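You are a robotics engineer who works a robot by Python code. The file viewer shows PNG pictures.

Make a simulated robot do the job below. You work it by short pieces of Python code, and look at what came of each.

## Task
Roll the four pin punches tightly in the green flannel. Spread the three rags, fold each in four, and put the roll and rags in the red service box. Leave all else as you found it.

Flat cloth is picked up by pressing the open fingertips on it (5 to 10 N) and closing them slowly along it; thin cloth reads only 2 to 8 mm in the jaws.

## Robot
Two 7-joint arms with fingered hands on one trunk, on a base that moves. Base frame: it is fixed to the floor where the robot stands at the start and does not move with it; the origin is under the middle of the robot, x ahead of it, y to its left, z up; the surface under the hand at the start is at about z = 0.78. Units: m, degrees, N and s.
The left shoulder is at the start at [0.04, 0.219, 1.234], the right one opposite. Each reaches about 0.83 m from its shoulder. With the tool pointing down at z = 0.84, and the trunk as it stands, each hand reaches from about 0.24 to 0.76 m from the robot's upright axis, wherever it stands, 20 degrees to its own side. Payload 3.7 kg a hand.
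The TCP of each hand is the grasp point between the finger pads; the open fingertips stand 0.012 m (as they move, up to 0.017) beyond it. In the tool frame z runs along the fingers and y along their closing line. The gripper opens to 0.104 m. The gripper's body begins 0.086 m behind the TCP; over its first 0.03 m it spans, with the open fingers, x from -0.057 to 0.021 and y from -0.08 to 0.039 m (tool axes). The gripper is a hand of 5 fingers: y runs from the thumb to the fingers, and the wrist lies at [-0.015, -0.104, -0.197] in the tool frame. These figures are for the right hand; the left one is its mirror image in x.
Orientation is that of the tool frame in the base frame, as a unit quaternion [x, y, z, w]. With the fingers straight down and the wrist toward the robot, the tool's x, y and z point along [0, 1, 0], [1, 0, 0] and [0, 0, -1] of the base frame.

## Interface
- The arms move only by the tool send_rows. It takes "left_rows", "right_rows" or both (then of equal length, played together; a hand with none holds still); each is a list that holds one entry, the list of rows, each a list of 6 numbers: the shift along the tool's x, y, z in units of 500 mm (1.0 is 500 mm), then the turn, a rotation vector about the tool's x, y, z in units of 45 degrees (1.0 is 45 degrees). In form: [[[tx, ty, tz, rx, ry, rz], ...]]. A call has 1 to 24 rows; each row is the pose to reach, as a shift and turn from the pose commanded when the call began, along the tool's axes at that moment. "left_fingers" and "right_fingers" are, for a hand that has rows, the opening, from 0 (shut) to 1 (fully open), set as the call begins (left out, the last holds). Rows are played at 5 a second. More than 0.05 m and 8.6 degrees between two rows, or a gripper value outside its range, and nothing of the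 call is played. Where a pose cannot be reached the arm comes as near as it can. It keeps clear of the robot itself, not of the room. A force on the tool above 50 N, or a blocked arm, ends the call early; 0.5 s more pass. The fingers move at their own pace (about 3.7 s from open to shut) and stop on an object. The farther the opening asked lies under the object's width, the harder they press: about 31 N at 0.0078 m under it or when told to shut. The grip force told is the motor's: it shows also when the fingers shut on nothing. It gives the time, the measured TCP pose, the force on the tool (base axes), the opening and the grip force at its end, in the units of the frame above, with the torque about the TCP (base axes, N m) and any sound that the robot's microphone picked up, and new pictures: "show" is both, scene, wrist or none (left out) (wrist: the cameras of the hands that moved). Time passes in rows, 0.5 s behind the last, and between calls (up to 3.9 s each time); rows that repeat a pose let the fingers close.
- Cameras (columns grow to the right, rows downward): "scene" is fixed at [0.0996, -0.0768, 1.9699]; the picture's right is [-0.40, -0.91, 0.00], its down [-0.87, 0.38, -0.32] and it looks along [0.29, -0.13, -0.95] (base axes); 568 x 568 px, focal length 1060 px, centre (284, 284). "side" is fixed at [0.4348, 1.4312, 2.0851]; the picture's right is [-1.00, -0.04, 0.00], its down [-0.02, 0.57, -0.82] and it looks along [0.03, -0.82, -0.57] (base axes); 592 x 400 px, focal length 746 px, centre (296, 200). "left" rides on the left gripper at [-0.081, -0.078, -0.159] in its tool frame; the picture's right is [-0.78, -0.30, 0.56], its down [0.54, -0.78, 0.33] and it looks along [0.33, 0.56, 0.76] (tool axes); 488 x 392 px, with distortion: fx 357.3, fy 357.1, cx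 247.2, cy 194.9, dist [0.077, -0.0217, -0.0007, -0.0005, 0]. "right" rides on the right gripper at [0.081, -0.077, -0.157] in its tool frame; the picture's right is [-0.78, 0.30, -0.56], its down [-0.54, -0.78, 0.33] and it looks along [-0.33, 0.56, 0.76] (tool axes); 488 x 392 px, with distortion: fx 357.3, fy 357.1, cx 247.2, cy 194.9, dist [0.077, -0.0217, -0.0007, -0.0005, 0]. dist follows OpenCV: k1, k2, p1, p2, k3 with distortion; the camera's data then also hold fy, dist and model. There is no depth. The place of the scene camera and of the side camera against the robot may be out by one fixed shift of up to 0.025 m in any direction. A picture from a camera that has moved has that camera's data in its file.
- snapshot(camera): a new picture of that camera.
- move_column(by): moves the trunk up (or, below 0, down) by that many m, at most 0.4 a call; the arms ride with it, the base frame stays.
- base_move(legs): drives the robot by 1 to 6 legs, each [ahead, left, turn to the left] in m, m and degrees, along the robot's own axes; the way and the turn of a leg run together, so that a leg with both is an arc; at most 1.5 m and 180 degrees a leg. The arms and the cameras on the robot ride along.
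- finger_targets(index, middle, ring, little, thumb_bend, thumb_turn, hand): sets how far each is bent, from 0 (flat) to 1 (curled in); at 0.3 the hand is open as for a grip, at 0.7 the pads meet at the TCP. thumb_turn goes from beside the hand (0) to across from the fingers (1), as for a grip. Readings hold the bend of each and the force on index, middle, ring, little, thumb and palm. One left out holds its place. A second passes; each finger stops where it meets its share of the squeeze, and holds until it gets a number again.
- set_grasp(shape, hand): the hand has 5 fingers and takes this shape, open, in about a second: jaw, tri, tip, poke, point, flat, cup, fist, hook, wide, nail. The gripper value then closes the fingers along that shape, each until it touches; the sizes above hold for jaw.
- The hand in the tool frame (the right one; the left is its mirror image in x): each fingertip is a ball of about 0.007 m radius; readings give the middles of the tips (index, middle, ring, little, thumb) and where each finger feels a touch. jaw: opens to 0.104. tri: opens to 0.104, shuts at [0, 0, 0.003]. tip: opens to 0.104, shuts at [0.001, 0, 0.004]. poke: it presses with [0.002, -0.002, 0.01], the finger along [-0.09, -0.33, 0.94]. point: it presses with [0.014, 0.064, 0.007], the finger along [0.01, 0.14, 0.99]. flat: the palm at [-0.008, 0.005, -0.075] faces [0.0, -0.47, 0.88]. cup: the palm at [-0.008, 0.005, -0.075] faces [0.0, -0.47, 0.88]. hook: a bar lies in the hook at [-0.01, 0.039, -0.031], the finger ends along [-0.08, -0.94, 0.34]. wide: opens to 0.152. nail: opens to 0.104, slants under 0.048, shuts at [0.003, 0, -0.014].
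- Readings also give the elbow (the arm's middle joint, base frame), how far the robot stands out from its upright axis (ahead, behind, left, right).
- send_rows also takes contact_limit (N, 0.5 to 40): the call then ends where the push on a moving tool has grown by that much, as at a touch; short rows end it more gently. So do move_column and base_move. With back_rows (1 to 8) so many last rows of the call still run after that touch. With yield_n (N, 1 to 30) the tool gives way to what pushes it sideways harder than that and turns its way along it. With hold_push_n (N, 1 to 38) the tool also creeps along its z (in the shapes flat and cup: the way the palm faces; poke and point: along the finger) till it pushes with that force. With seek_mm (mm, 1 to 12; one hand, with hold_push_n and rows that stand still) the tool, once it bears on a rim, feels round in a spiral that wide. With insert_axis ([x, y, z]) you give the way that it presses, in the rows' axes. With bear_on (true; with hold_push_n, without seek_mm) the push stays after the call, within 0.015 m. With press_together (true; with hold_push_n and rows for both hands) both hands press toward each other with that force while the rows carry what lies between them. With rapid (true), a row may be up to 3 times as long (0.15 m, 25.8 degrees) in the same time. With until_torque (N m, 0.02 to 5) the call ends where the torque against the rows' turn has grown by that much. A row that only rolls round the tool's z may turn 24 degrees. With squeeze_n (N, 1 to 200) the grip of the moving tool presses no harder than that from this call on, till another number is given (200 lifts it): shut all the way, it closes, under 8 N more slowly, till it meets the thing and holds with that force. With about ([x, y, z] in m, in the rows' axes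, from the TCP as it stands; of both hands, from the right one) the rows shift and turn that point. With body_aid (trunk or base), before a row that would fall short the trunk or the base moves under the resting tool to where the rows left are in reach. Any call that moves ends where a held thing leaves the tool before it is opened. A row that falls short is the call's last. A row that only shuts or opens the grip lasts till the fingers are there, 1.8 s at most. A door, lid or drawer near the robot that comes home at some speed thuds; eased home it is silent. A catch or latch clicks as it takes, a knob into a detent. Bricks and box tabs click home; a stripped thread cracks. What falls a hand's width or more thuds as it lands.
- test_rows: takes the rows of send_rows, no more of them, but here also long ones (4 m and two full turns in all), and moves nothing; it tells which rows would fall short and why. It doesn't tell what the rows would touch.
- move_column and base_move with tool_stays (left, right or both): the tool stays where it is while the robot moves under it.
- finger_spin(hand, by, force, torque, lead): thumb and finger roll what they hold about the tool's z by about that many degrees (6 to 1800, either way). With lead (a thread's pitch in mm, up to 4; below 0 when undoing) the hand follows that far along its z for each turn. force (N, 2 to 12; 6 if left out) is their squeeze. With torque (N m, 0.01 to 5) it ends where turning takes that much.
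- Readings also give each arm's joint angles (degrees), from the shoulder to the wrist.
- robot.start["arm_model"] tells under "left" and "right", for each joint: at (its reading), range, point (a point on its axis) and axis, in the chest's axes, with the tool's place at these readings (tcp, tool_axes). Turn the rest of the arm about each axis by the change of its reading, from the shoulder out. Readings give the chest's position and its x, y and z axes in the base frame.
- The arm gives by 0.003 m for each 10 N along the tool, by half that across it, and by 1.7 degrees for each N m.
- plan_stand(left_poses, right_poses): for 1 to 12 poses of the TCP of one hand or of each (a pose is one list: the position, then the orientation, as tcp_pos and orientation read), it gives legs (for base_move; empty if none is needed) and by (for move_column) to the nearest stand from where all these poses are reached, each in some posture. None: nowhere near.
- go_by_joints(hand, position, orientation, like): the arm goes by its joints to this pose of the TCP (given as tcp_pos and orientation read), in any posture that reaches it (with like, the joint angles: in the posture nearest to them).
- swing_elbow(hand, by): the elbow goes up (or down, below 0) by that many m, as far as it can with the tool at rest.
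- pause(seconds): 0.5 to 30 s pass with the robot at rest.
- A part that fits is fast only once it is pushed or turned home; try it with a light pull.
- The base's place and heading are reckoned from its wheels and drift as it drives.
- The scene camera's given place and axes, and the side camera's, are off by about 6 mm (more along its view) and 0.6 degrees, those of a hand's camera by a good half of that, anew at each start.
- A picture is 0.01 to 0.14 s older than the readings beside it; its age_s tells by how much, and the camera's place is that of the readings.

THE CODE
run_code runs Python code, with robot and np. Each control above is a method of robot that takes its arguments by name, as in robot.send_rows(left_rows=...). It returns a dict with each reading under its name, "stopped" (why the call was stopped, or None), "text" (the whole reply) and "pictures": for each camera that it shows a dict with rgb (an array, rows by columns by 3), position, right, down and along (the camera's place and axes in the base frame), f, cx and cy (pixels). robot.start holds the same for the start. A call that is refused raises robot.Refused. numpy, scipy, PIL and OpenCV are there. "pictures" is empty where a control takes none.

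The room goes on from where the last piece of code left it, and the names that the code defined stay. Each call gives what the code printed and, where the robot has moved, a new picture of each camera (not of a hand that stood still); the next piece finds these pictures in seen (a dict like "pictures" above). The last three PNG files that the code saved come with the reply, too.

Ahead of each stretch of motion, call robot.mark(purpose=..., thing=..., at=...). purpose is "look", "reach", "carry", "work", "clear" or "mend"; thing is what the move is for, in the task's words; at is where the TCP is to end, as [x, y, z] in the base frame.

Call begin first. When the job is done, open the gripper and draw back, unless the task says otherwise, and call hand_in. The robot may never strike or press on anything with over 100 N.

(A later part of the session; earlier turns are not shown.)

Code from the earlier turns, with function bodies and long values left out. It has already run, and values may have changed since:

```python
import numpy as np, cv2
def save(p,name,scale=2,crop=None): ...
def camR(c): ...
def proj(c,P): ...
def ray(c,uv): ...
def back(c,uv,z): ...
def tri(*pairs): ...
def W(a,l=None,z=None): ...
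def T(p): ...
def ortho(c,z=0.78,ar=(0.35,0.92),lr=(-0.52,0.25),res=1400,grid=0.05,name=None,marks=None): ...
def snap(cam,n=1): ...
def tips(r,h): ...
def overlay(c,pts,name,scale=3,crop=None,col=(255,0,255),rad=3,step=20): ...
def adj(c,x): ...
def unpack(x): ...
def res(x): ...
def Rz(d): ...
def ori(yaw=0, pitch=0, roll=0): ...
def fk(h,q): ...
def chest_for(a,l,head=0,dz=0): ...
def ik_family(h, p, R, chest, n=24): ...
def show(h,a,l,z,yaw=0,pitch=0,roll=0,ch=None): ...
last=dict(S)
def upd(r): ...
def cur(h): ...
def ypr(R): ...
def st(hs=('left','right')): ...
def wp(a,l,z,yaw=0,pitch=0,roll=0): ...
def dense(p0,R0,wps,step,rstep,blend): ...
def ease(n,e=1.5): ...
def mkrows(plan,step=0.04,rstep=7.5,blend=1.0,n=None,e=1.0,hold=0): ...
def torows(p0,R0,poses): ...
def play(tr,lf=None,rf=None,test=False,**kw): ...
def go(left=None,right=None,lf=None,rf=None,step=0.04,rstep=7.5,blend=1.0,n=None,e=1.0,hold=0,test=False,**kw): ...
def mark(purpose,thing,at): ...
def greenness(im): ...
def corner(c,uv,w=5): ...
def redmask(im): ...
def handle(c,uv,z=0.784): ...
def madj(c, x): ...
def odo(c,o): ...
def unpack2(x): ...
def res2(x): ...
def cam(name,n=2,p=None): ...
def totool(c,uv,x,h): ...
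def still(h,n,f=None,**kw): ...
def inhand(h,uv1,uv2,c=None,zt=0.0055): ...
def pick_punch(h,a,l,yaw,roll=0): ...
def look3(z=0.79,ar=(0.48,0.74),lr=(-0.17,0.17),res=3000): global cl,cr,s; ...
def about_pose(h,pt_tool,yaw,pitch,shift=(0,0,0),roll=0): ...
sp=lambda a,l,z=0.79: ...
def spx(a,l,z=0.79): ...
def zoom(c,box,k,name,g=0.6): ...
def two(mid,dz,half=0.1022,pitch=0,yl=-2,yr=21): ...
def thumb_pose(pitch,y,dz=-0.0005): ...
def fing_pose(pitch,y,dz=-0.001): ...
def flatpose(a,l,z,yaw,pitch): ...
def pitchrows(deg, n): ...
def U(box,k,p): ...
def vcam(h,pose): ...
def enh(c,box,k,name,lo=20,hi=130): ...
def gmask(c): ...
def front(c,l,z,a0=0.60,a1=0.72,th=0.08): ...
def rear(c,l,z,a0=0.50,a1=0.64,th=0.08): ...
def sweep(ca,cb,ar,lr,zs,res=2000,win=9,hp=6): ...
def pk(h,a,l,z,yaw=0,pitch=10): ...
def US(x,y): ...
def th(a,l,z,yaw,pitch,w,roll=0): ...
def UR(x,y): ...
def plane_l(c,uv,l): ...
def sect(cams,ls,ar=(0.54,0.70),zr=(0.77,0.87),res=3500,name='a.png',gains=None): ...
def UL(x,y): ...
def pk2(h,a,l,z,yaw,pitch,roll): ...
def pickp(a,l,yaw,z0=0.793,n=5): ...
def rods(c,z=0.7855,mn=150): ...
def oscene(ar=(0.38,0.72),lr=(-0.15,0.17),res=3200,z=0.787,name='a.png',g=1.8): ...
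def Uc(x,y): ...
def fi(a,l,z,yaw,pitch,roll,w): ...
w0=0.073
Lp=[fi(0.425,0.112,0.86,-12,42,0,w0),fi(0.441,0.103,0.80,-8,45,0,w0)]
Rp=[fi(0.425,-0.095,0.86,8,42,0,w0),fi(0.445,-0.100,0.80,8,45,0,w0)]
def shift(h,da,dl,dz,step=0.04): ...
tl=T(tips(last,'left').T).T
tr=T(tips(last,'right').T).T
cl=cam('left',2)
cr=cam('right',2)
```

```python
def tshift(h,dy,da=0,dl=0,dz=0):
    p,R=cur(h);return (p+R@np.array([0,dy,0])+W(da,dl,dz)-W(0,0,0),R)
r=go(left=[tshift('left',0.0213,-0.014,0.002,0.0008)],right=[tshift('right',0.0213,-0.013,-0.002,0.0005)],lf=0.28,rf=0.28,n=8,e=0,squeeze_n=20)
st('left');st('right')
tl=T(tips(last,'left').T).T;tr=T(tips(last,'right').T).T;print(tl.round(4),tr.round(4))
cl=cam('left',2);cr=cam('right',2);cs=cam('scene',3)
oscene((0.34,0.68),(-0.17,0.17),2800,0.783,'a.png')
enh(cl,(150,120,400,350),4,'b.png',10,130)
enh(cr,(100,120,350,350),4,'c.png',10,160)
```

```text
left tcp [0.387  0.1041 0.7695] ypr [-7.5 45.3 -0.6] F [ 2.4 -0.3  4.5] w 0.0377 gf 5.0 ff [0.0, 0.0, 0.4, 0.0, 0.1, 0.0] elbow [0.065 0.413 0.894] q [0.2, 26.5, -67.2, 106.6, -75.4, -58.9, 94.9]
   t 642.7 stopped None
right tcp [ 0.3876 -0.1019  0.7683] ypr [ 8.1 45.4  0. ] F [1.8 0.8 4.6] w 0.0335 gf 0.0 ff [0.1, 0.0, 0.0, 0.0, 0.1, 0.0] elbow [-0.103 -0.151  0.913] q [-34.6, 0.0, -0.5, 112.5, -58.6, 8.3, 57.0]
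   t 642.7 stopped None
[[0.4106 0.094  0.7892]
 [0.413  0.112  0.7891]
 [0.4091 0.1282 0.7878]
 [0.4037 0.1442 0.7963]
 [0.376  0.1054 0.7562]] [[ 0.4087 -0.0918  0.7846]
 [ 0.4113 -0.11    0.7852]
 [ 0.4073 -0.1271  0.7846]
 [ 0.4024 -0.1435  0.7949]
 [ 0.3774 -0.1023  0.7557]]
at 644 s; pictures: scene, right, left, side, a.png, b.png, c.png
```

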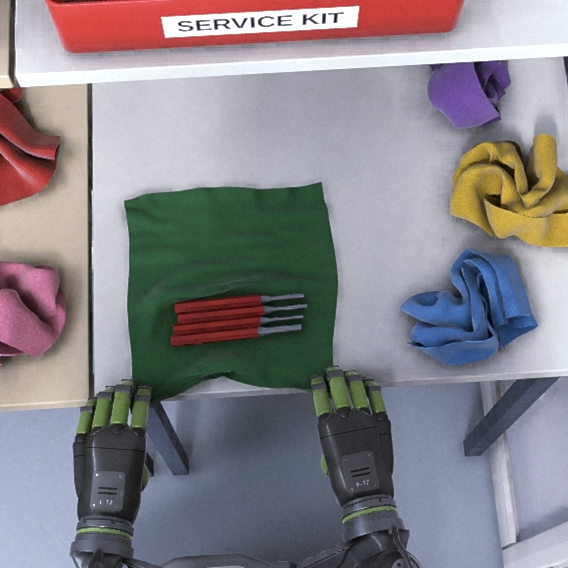

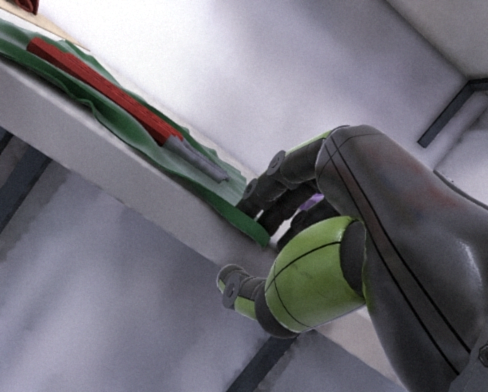

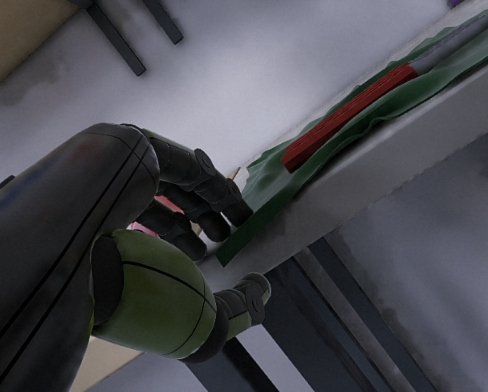

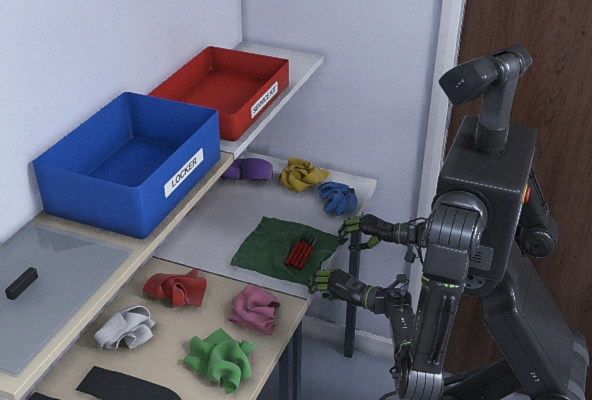

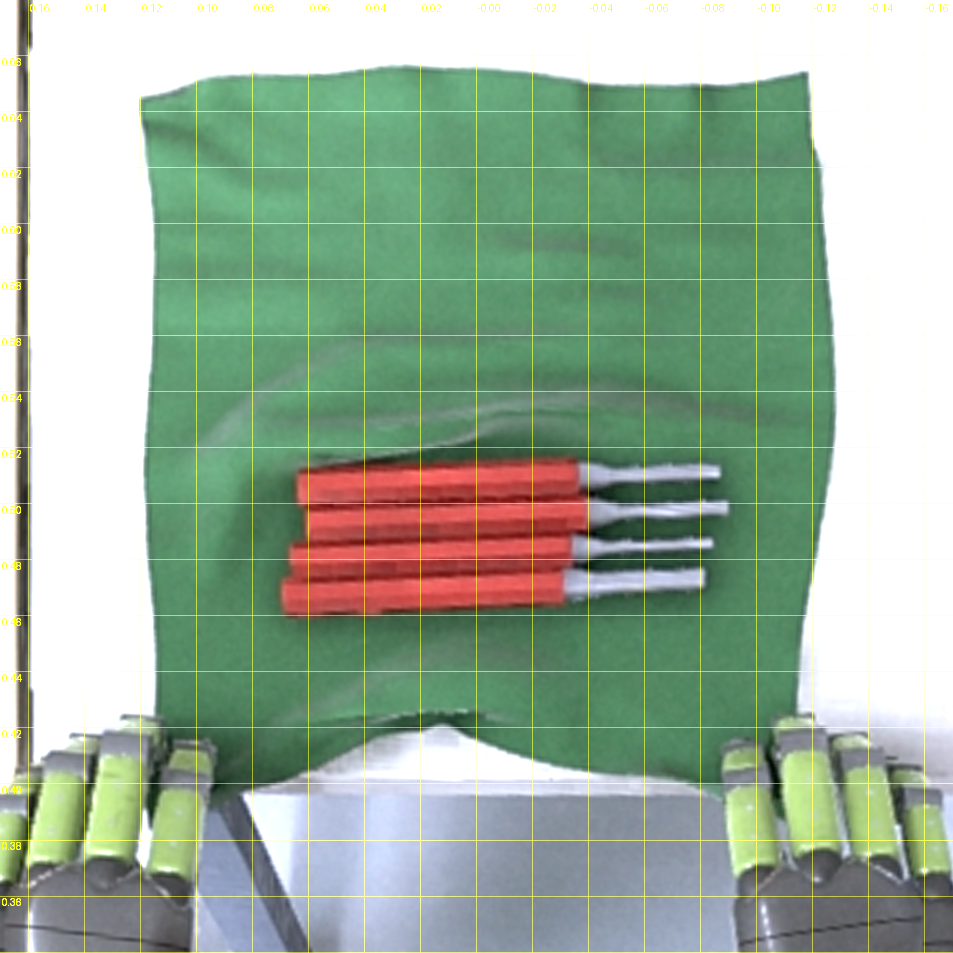

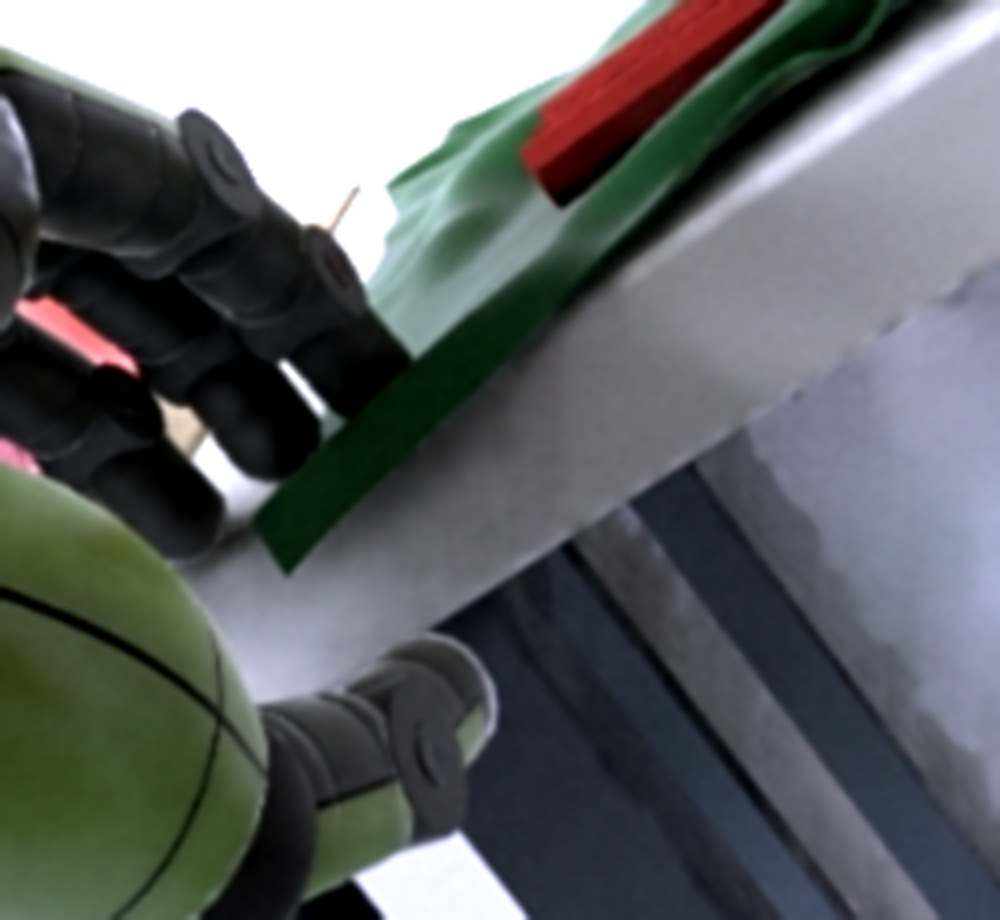

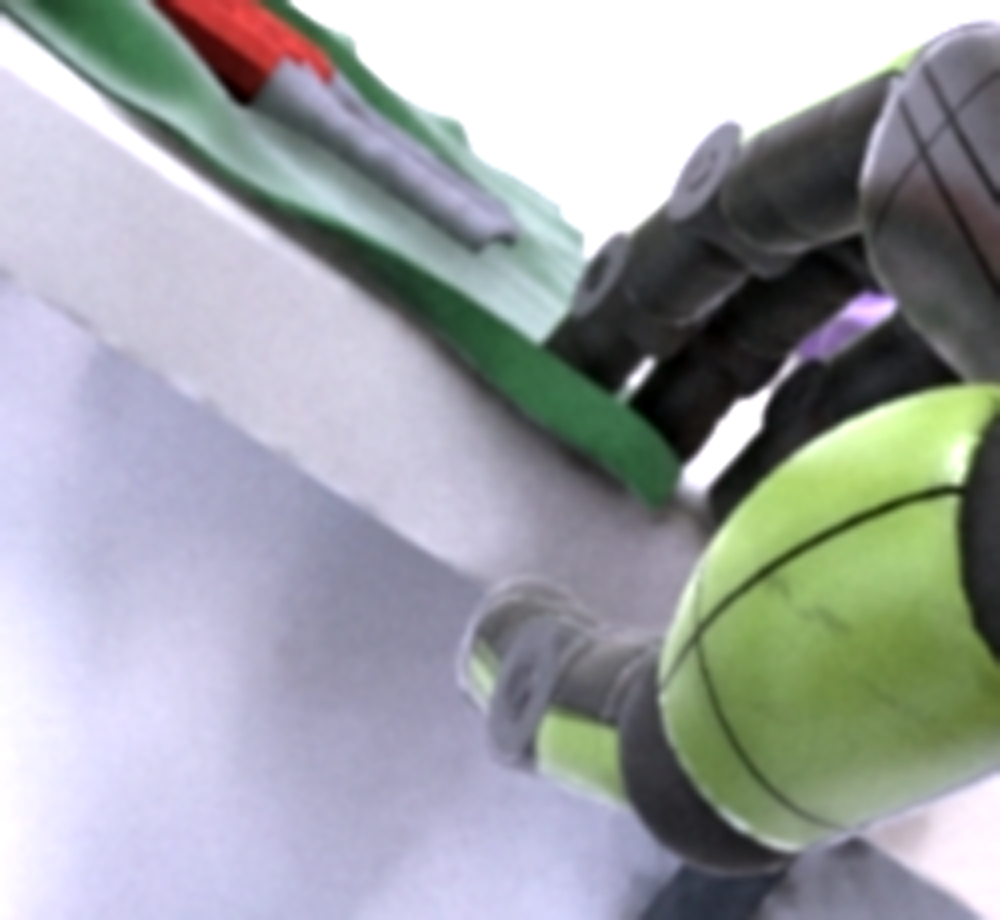

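```python
r=go(left=[tshift('left',0.0145,-0.008,0,0.0012)],right=[tshift('right',0.0145,-0.007,0,0.0012)],lf=0.0,rf=0.0,n=5,e=0,hold=3,squeeze_n=20)
st('left');st('right')
tl=T(tips(last,'left').T).T;tr=T(tips(last,'right').T).T;print(tl.round(4),tr.round(4))
cl=cam('left',2);cr=cam('right',2);cs=cam('scene',3)
oscene((0.34,0.68),(-0.17,0.17),2800,0.783,'a.png')
enh(cl,(150,120,400,350),4,'b.png',10,130)
enh(cr,(100,120,350,350),4,'c.png',10,160)
```

```text
left tcp [0.3885 0.103  0.7807] ypr [-7.5 45.2 -0.5] F [1.2 0.2 3.4] w 0.0057 gf 0.1 ff [0.1, 0.0, 0.0, 0.0, 0.1, 0.0] elbow [0.066 0.414 0.894] q [0.4, 26.6, -66.7, 108.8, -73.6, -59.0, 92.3]
   t 646.5 stopped None
right tcp [ 0.3901 -0.0994  0.7826] ypr [ 8.2 45.7 -0.2] F [-0.4  1.   8.8] w 0.0 gf 5.3 ff [0.0, 6.2, 0.0, 0.0, 0.0, 0.1] elbow [-0.103 -0.167  0.914] q [-34.6, 3.1, -3.1, 115.2, -58.5, 4.2, 58.6]
   t 646.5 stopped None
[[0.4013 0.0948 0.7886]
 [0.405  0.1114 0.7892]
 [0.4006 0.1299 0.7883]
 [0.3863 0.1459 0.7895]
 [0.3893 0.1023 0.7767]] [[ 0.3961 -0.0909  0.7823]
 [ 0.4007 -0.1085  0.7851]
 [ 0.3961 -0.1254  0.7855]
 [ 0.3891 -0.1436  0.7923]
 [ 0.39   -0.1002  0.7781]]
at 648 s; pictures: scene, right, left, side, a.png, b.png, c.png
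```

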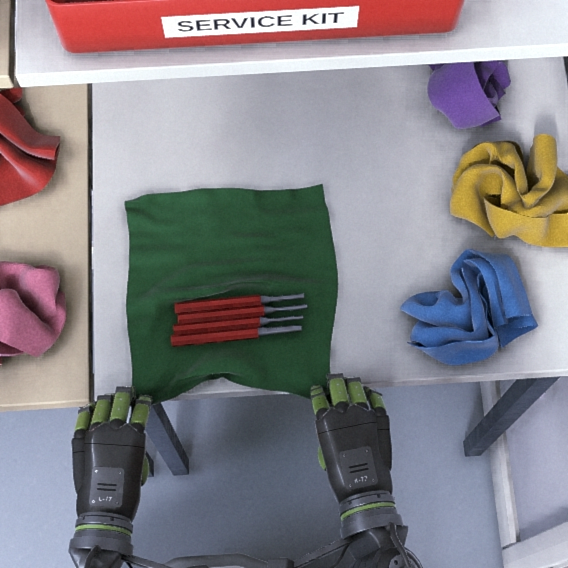

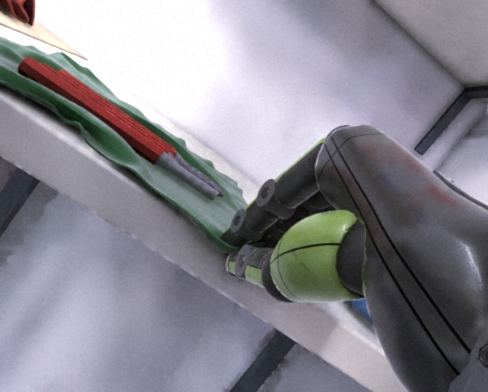

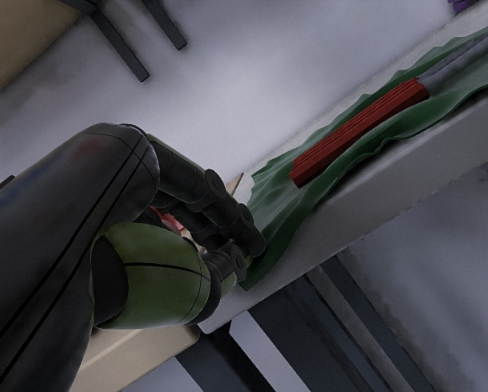

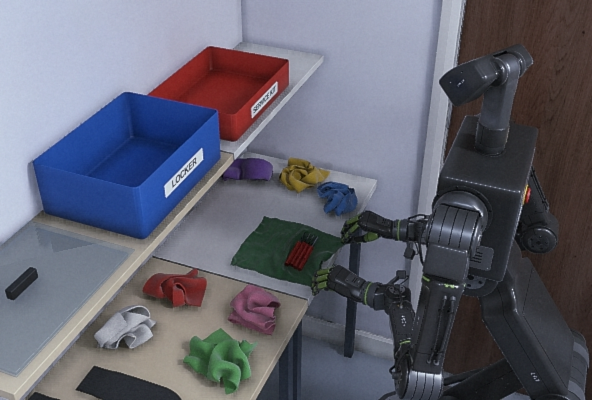

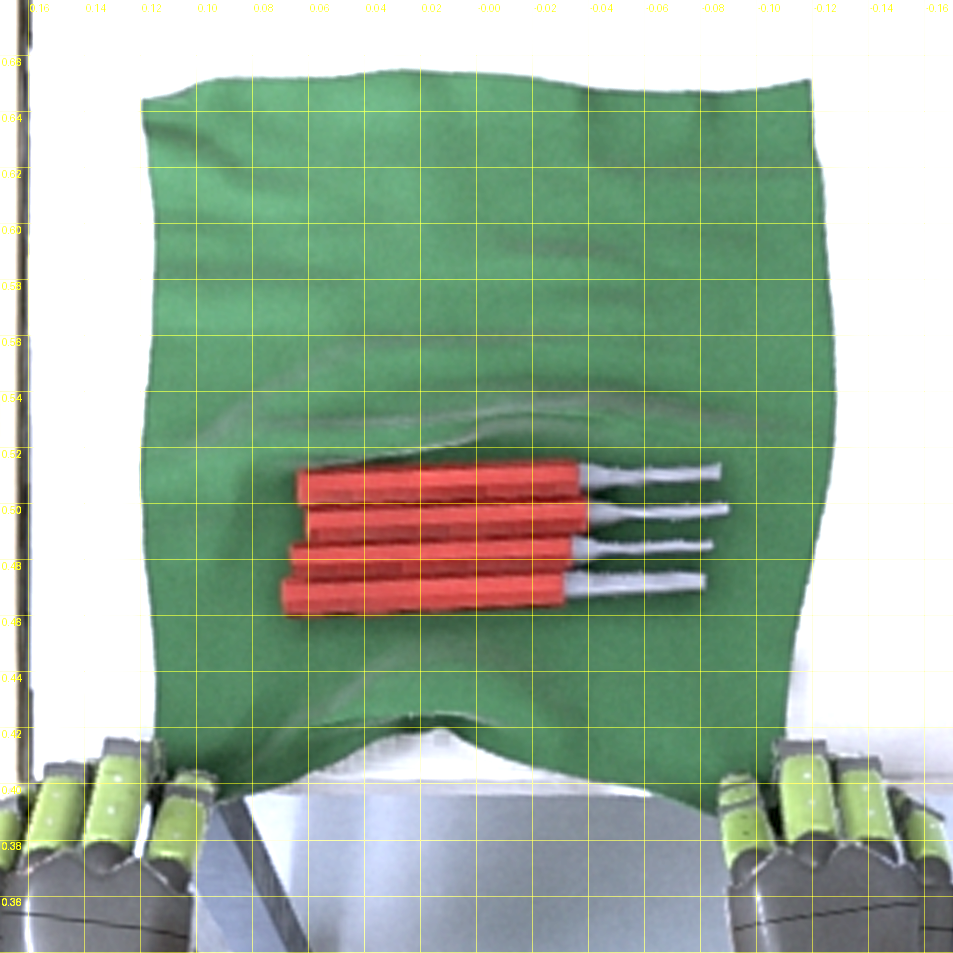

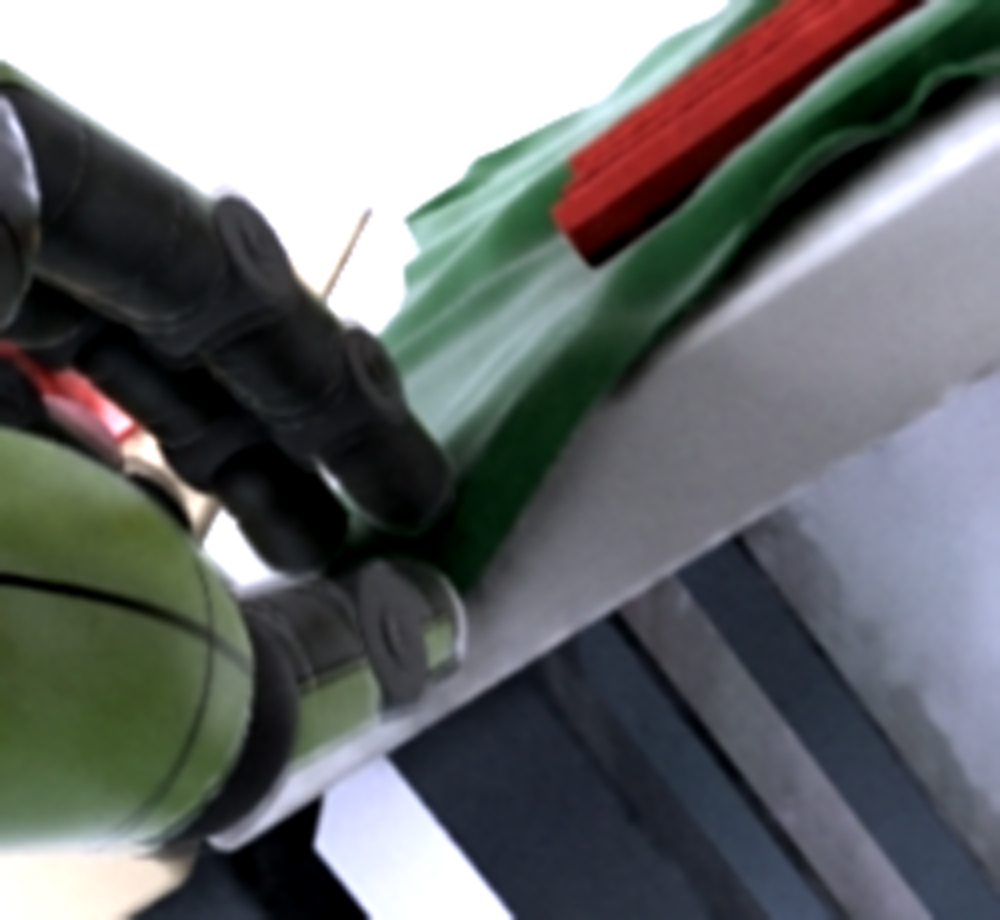

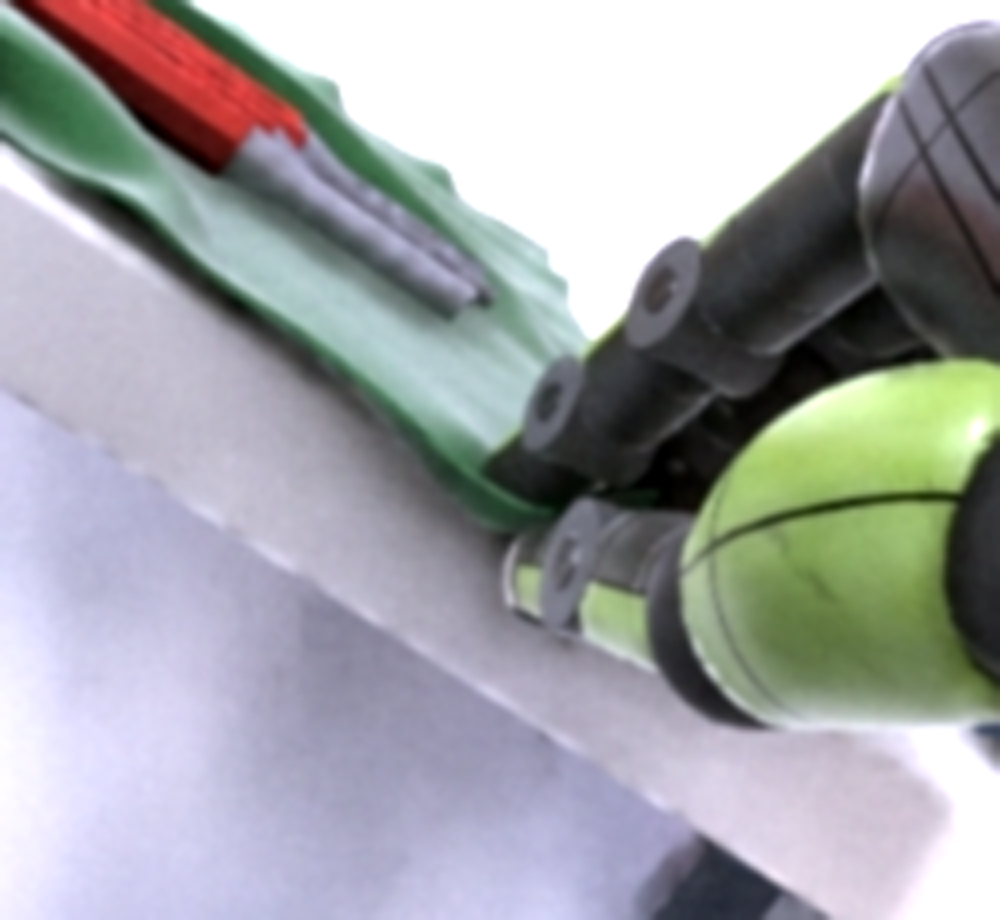

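```python
mark('mend','green flannel',[0.383,0.103,0.773])
r=still('left',1,None);st('left');st('right')
cl=cam('left',2)
enh(cl,(180,200,320,320),7,'a.png',5,90)
print(T(tips(last,'left').T).T.round(4))
```

```text
left tcp [0.3888 0.1025 0.7822] ypr [-7.5 45.5 -0.6] F [0.5 0.2 5.7] w 0.0031 gf 20.4 ff [0.0, 0.1, 0.1, 0.0, 0.0, 0.1] elbow [0.066 0.414 0.894] q [0.4, 26.6, -66.6, 108.9, -73.7, -59.0, 92.3]
   t 647.8 stopped None
right tcp [ 0.3902 -0.0992  0.7822] ypr [ 8.4 45.7 -0.1] F [-0.4  1.9  7.8] w 0.0 gf 5.0 ff [0.1, 4.5, 0.0, 0.0, 0.0, 0.0] elbow [-0.102 -0.168  0.914] q [-34.5, 3.1, -3.2, 115.1, -58.4, 4.1, 58.6]
   t 647.8 stopped None
[[0.3977 0.0949 0.7861]
 [0.4015 0.1115 0.7899]
 [0.3984 0.1294 0.7869]
 [0.3922 0.1456 0.7966]
 [0.392  0.1034 0.7894]]
at 648 s; pictures: scene, side, a.png
```

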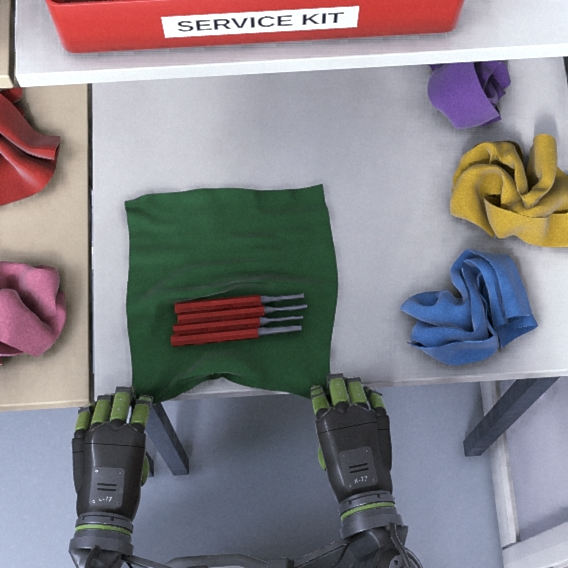

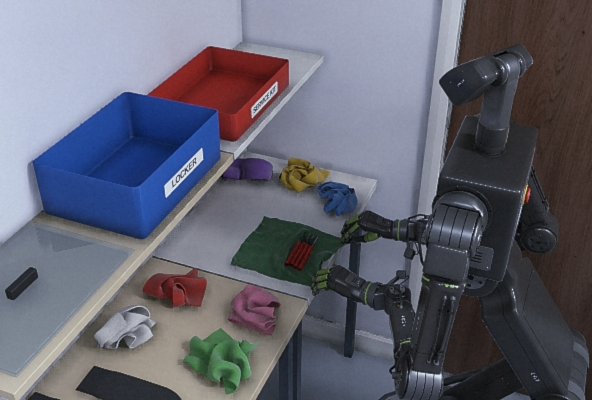

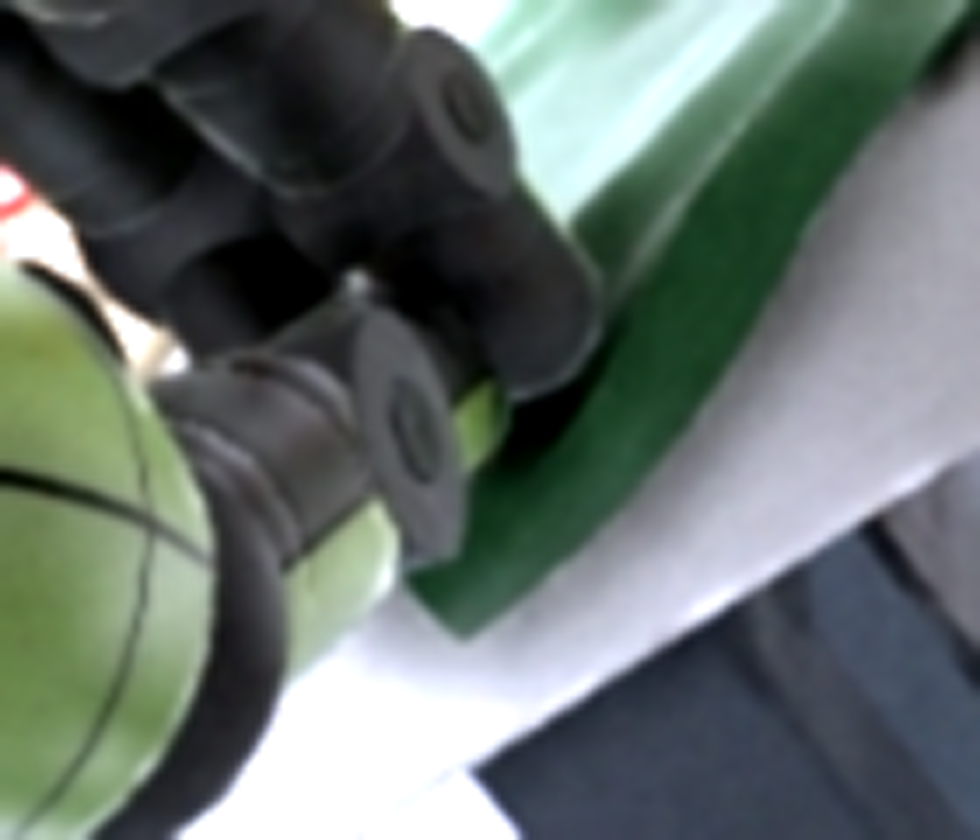

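```python
w1=0.031
r=go(left=[fi(0.402,0.101,0.800,-8,50,0,w1),fi(0.403,0.101,0.795,-8,57,0,w1)],lf=0.29,n=6)
st('left')
r=go(left=[fi(0.415,0.101,0.7915,-8,57,0,w1)+(0.005,)],contact_limit=3);st('left')
print(T(tips(last,'left').T).T.round(4))
cl=cam('left',2);cr=cam('right',2);cs=cam('scene',2)
enh(cl,(150,160,350,360),5,'a.png',5,110)
enh(cr,(150,160,350,360),5,'b.png',5,150)
for uv in []: pass
```

```text
left tcp [0.3868 0.1037 0.7753] ypr [-8.4 56.5  0.6] F [ 0.6  0.6 -0.4] w 0.0286 gf 0.1 ff [0.0, 0.1, 0.0, 0.1, 0.0, 0.0] elbow [0.067 0.407 0.892] q [0.9, 25.4, -70.1, 98.7, -92.4, -63.1, 108.3]
   t 649.4 stopped None
left tcp [0.3999 0.1028 0.7751] ypr [-7.8 56.7 -0.2] F [ 1.   0.9 -0.6] w 0.0286 gf 0.0 ff [0.1, 0.0, 0.0, 0.1, 0.1, 0.0] elbow [0.074 0.404 0.891] q [2.2, 24.8, -69.4, 97.5, -91.5, -62.0, 109.2]
   t 650.6 stopped None
[[0.4139 0.0946 0.7912]
 [0.4169 0.111  0.7916]
 [0.415  0.1292 0.7932]
 [0.4087 0.1449 0.8029]
 [0.3896 0.1047 0.7542]]
at 651 s; pictures: scene, left, side, a.png, b.png
```

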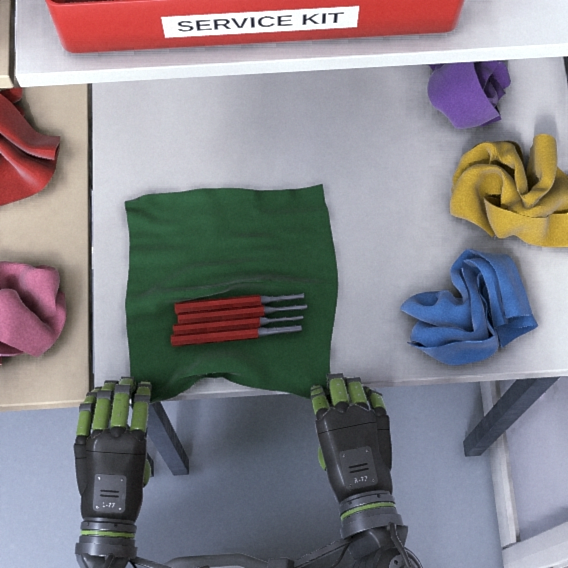

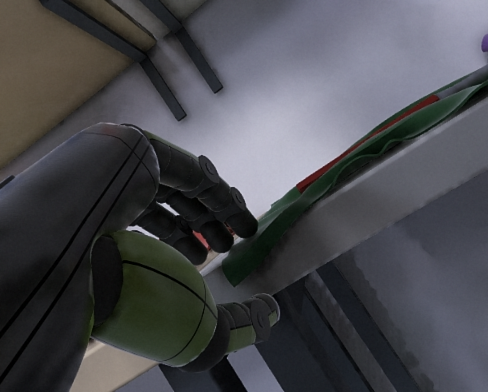

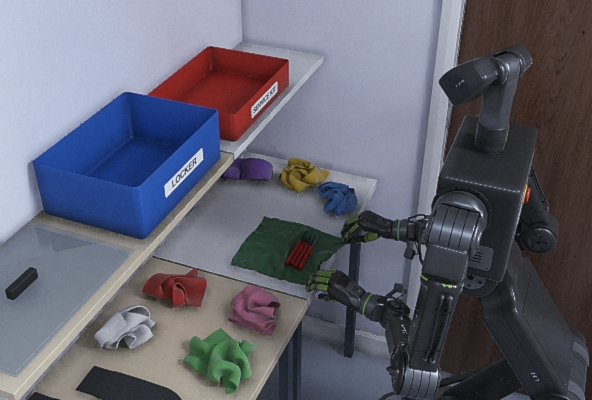

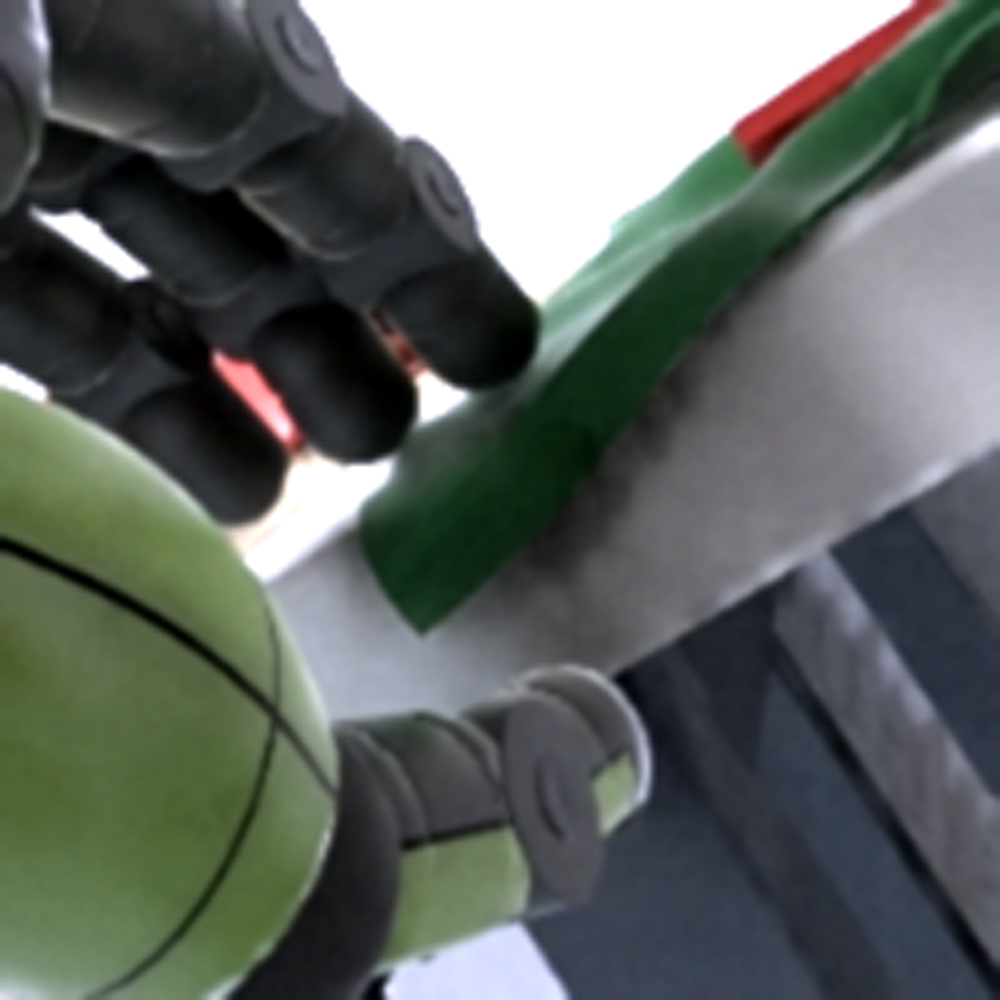

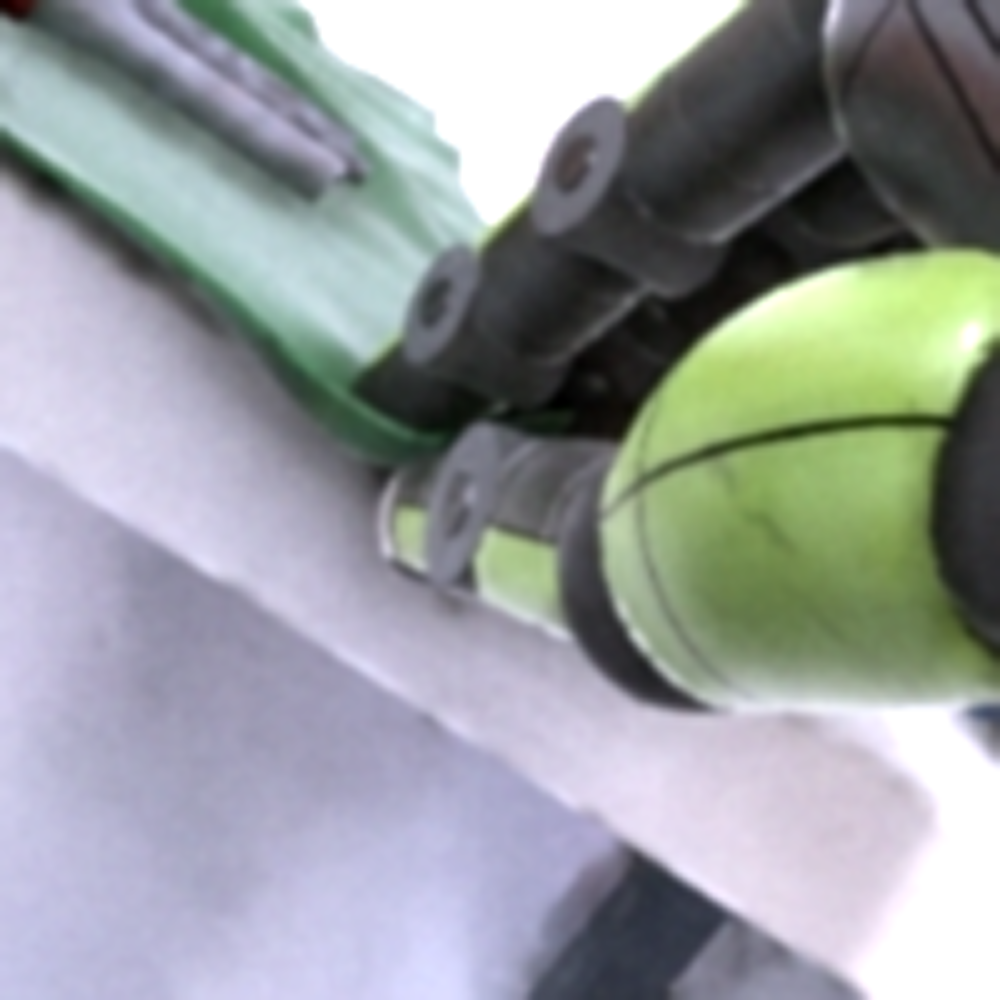

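```python
print([np.round(plane_l(cl,(235,287),l),4) for l in (0.115,0.12,0.125)])
r=go(left=[shift('left',0.0035,0,0,0.002)],contact_limit=1.5);st('left')
print(T(tips(last,'left').T).T.round(4)[4])
r=go(left=[shift('left',-0.0005,0,0.021,0.005)]);st('left')
print(T(tips(last,'left').T).T.round(4))
cl=cam('left',2)
enh(cl,(150,160,350,360),5,'a.png',5,110)
```

```text
[array([0.4025, 0.115 , 0.7664]), array([0.4152, 0.12  , 0.7643]), array([0.428 , 0.125 , 0.7623])]
left tcp [0.4035 0.1025 0.7751] ypr [-7.8 56.7 -0.2] F [ 0.7  0.7 -0.7] w 0.0286 gf 0.1 ff [0.0, 0.1, 0.0, 0.0, 0.0, 0.0] elbow [0.076 0.403 0.89 ] q [2.5, 24.6, -69.2, 97.2, -91.3, -61.7, 109.2]
   t 651.6 stopped None
[0.3932 0.1044 0.7542]
left tcp [0.403  0.1033 0.7956] ypr [-7.6 56.7 -0.5] F [ 0.8  0.8 -0.8] w 0.0286 gf 0.2 ff [0.0, 0.0, 0.0, 0.0, 0.0, 0.0] elbow [0.074 0.409 0.893] q [2.0, 25.8, -68.2, 102.1, -89.1, -60.9, 105.0]
   t 653.1 stopped None
[[0.417  0.0952 0.8117]
 [0.42   0.1115 0.812 ]
 [0.4181 0.1297 0.8136]
 [0.4119 0.1455 0.8233]
 [0.3927 0.1052 0.7747]]
at 653 s; pictures: scene, left, side, a.png
```

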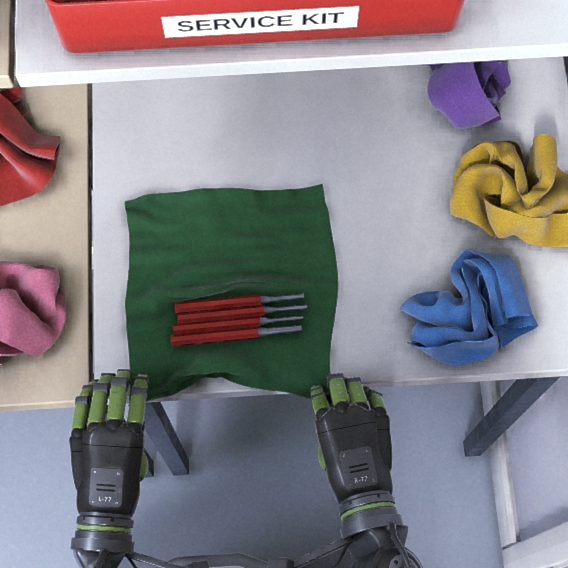

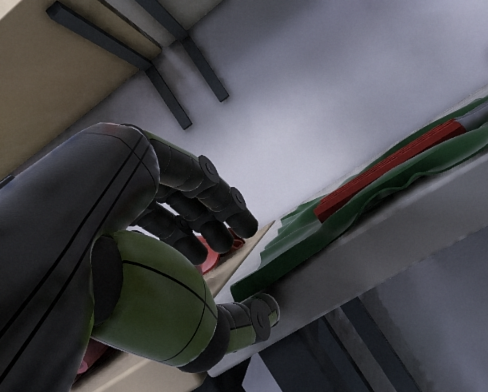

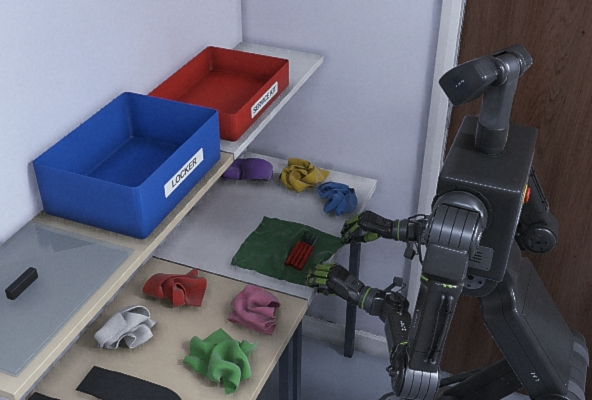

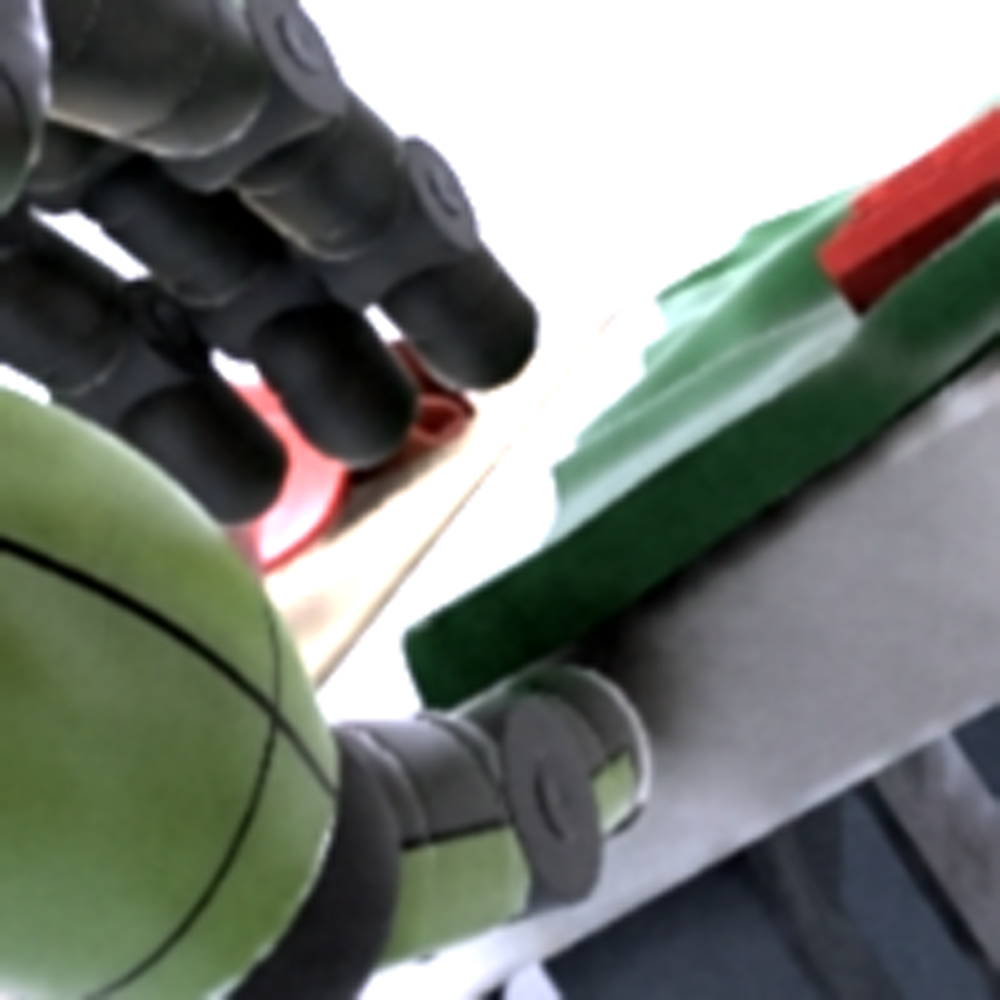

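```python
r=go(left=[tshift('left',-0.0143,0.001,0,0.004)],lf=0.0,n=5,e=0,hold=4,squeeze_n=14);st('left')
mark('work','green flannel',[0.41,0.10,0.81])
pL=T(np.array(last['left_tcp_pos']));pR=T(np.array(last['right_tcp_pos']));print(pL,pR)
r=go(left=[wp(pL[0]+0.008,0.104,0.803,-8,50,0)+(0.006,)],right=[wp(pR[0]+0.010,-0.101,0.800,8,44,0)+(0.006,)]);st('left');st('right')
cl=cam('left',2);cr=cam('right',2);cs=cam('scene',2)
enh(cl,(150,160,350,360),5,'a.png',5,110)
enh(cr,(150,160,350,360),5,'b.png',5,150)
oscene((0.34,0.68),(-0.17,0.17),2800,0.783,'c.png')
```

```text
left tcp [0.3961 0.1037 0.7884] ypr [-7.6 56.9 -0.4] F [1.  0.1 2. ] w 0.0 gf 13.9 ff [0.0, 0.1, 0.0, 0.0, 0.0, 0.1] elbow [0.071 0.409 0.892] q [1.4, 25.7, -68.9, 100.8, -91.0, -61.8, 106.9]
   t 655.1 stopped None
[0.3961 0.1037 0.7884] [ 0.3902 -0.0992  0.7822]
left tcp [0.4042 0.1038 0.8017] ypr [-8.1 50.2  0.1] F [ 0.8  0.5 -0.5] w 0.0 gf 5.6 ff [0.0, 0.1, 0.0, 0.0, 0.0, 0.0] elbow [0.07  0.413 0.894] q [1.1, 26.4, -65.5, 108.6, -78.1, -58.0, 94.2]
   t 656.8 stopped None
right tcp [ 0.4003 -0.1025  0.7955] ypr [ 7.6 43.8  0.3] F [0.5 0.3 0.3] w 0.0 gf 14.3 ff [0.0, 0.0, 0.1, 0.1, 0.0, 0.0] elbow [-0.087 -0.219  0.913] q [-32.2, 12.8, -9.5, 118.6, -54.3, -7.9, 61.0]
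   t 656.8 stopped None
at 657 s; pictures: scene, right, left, side, a.png, b.png, c.png
```

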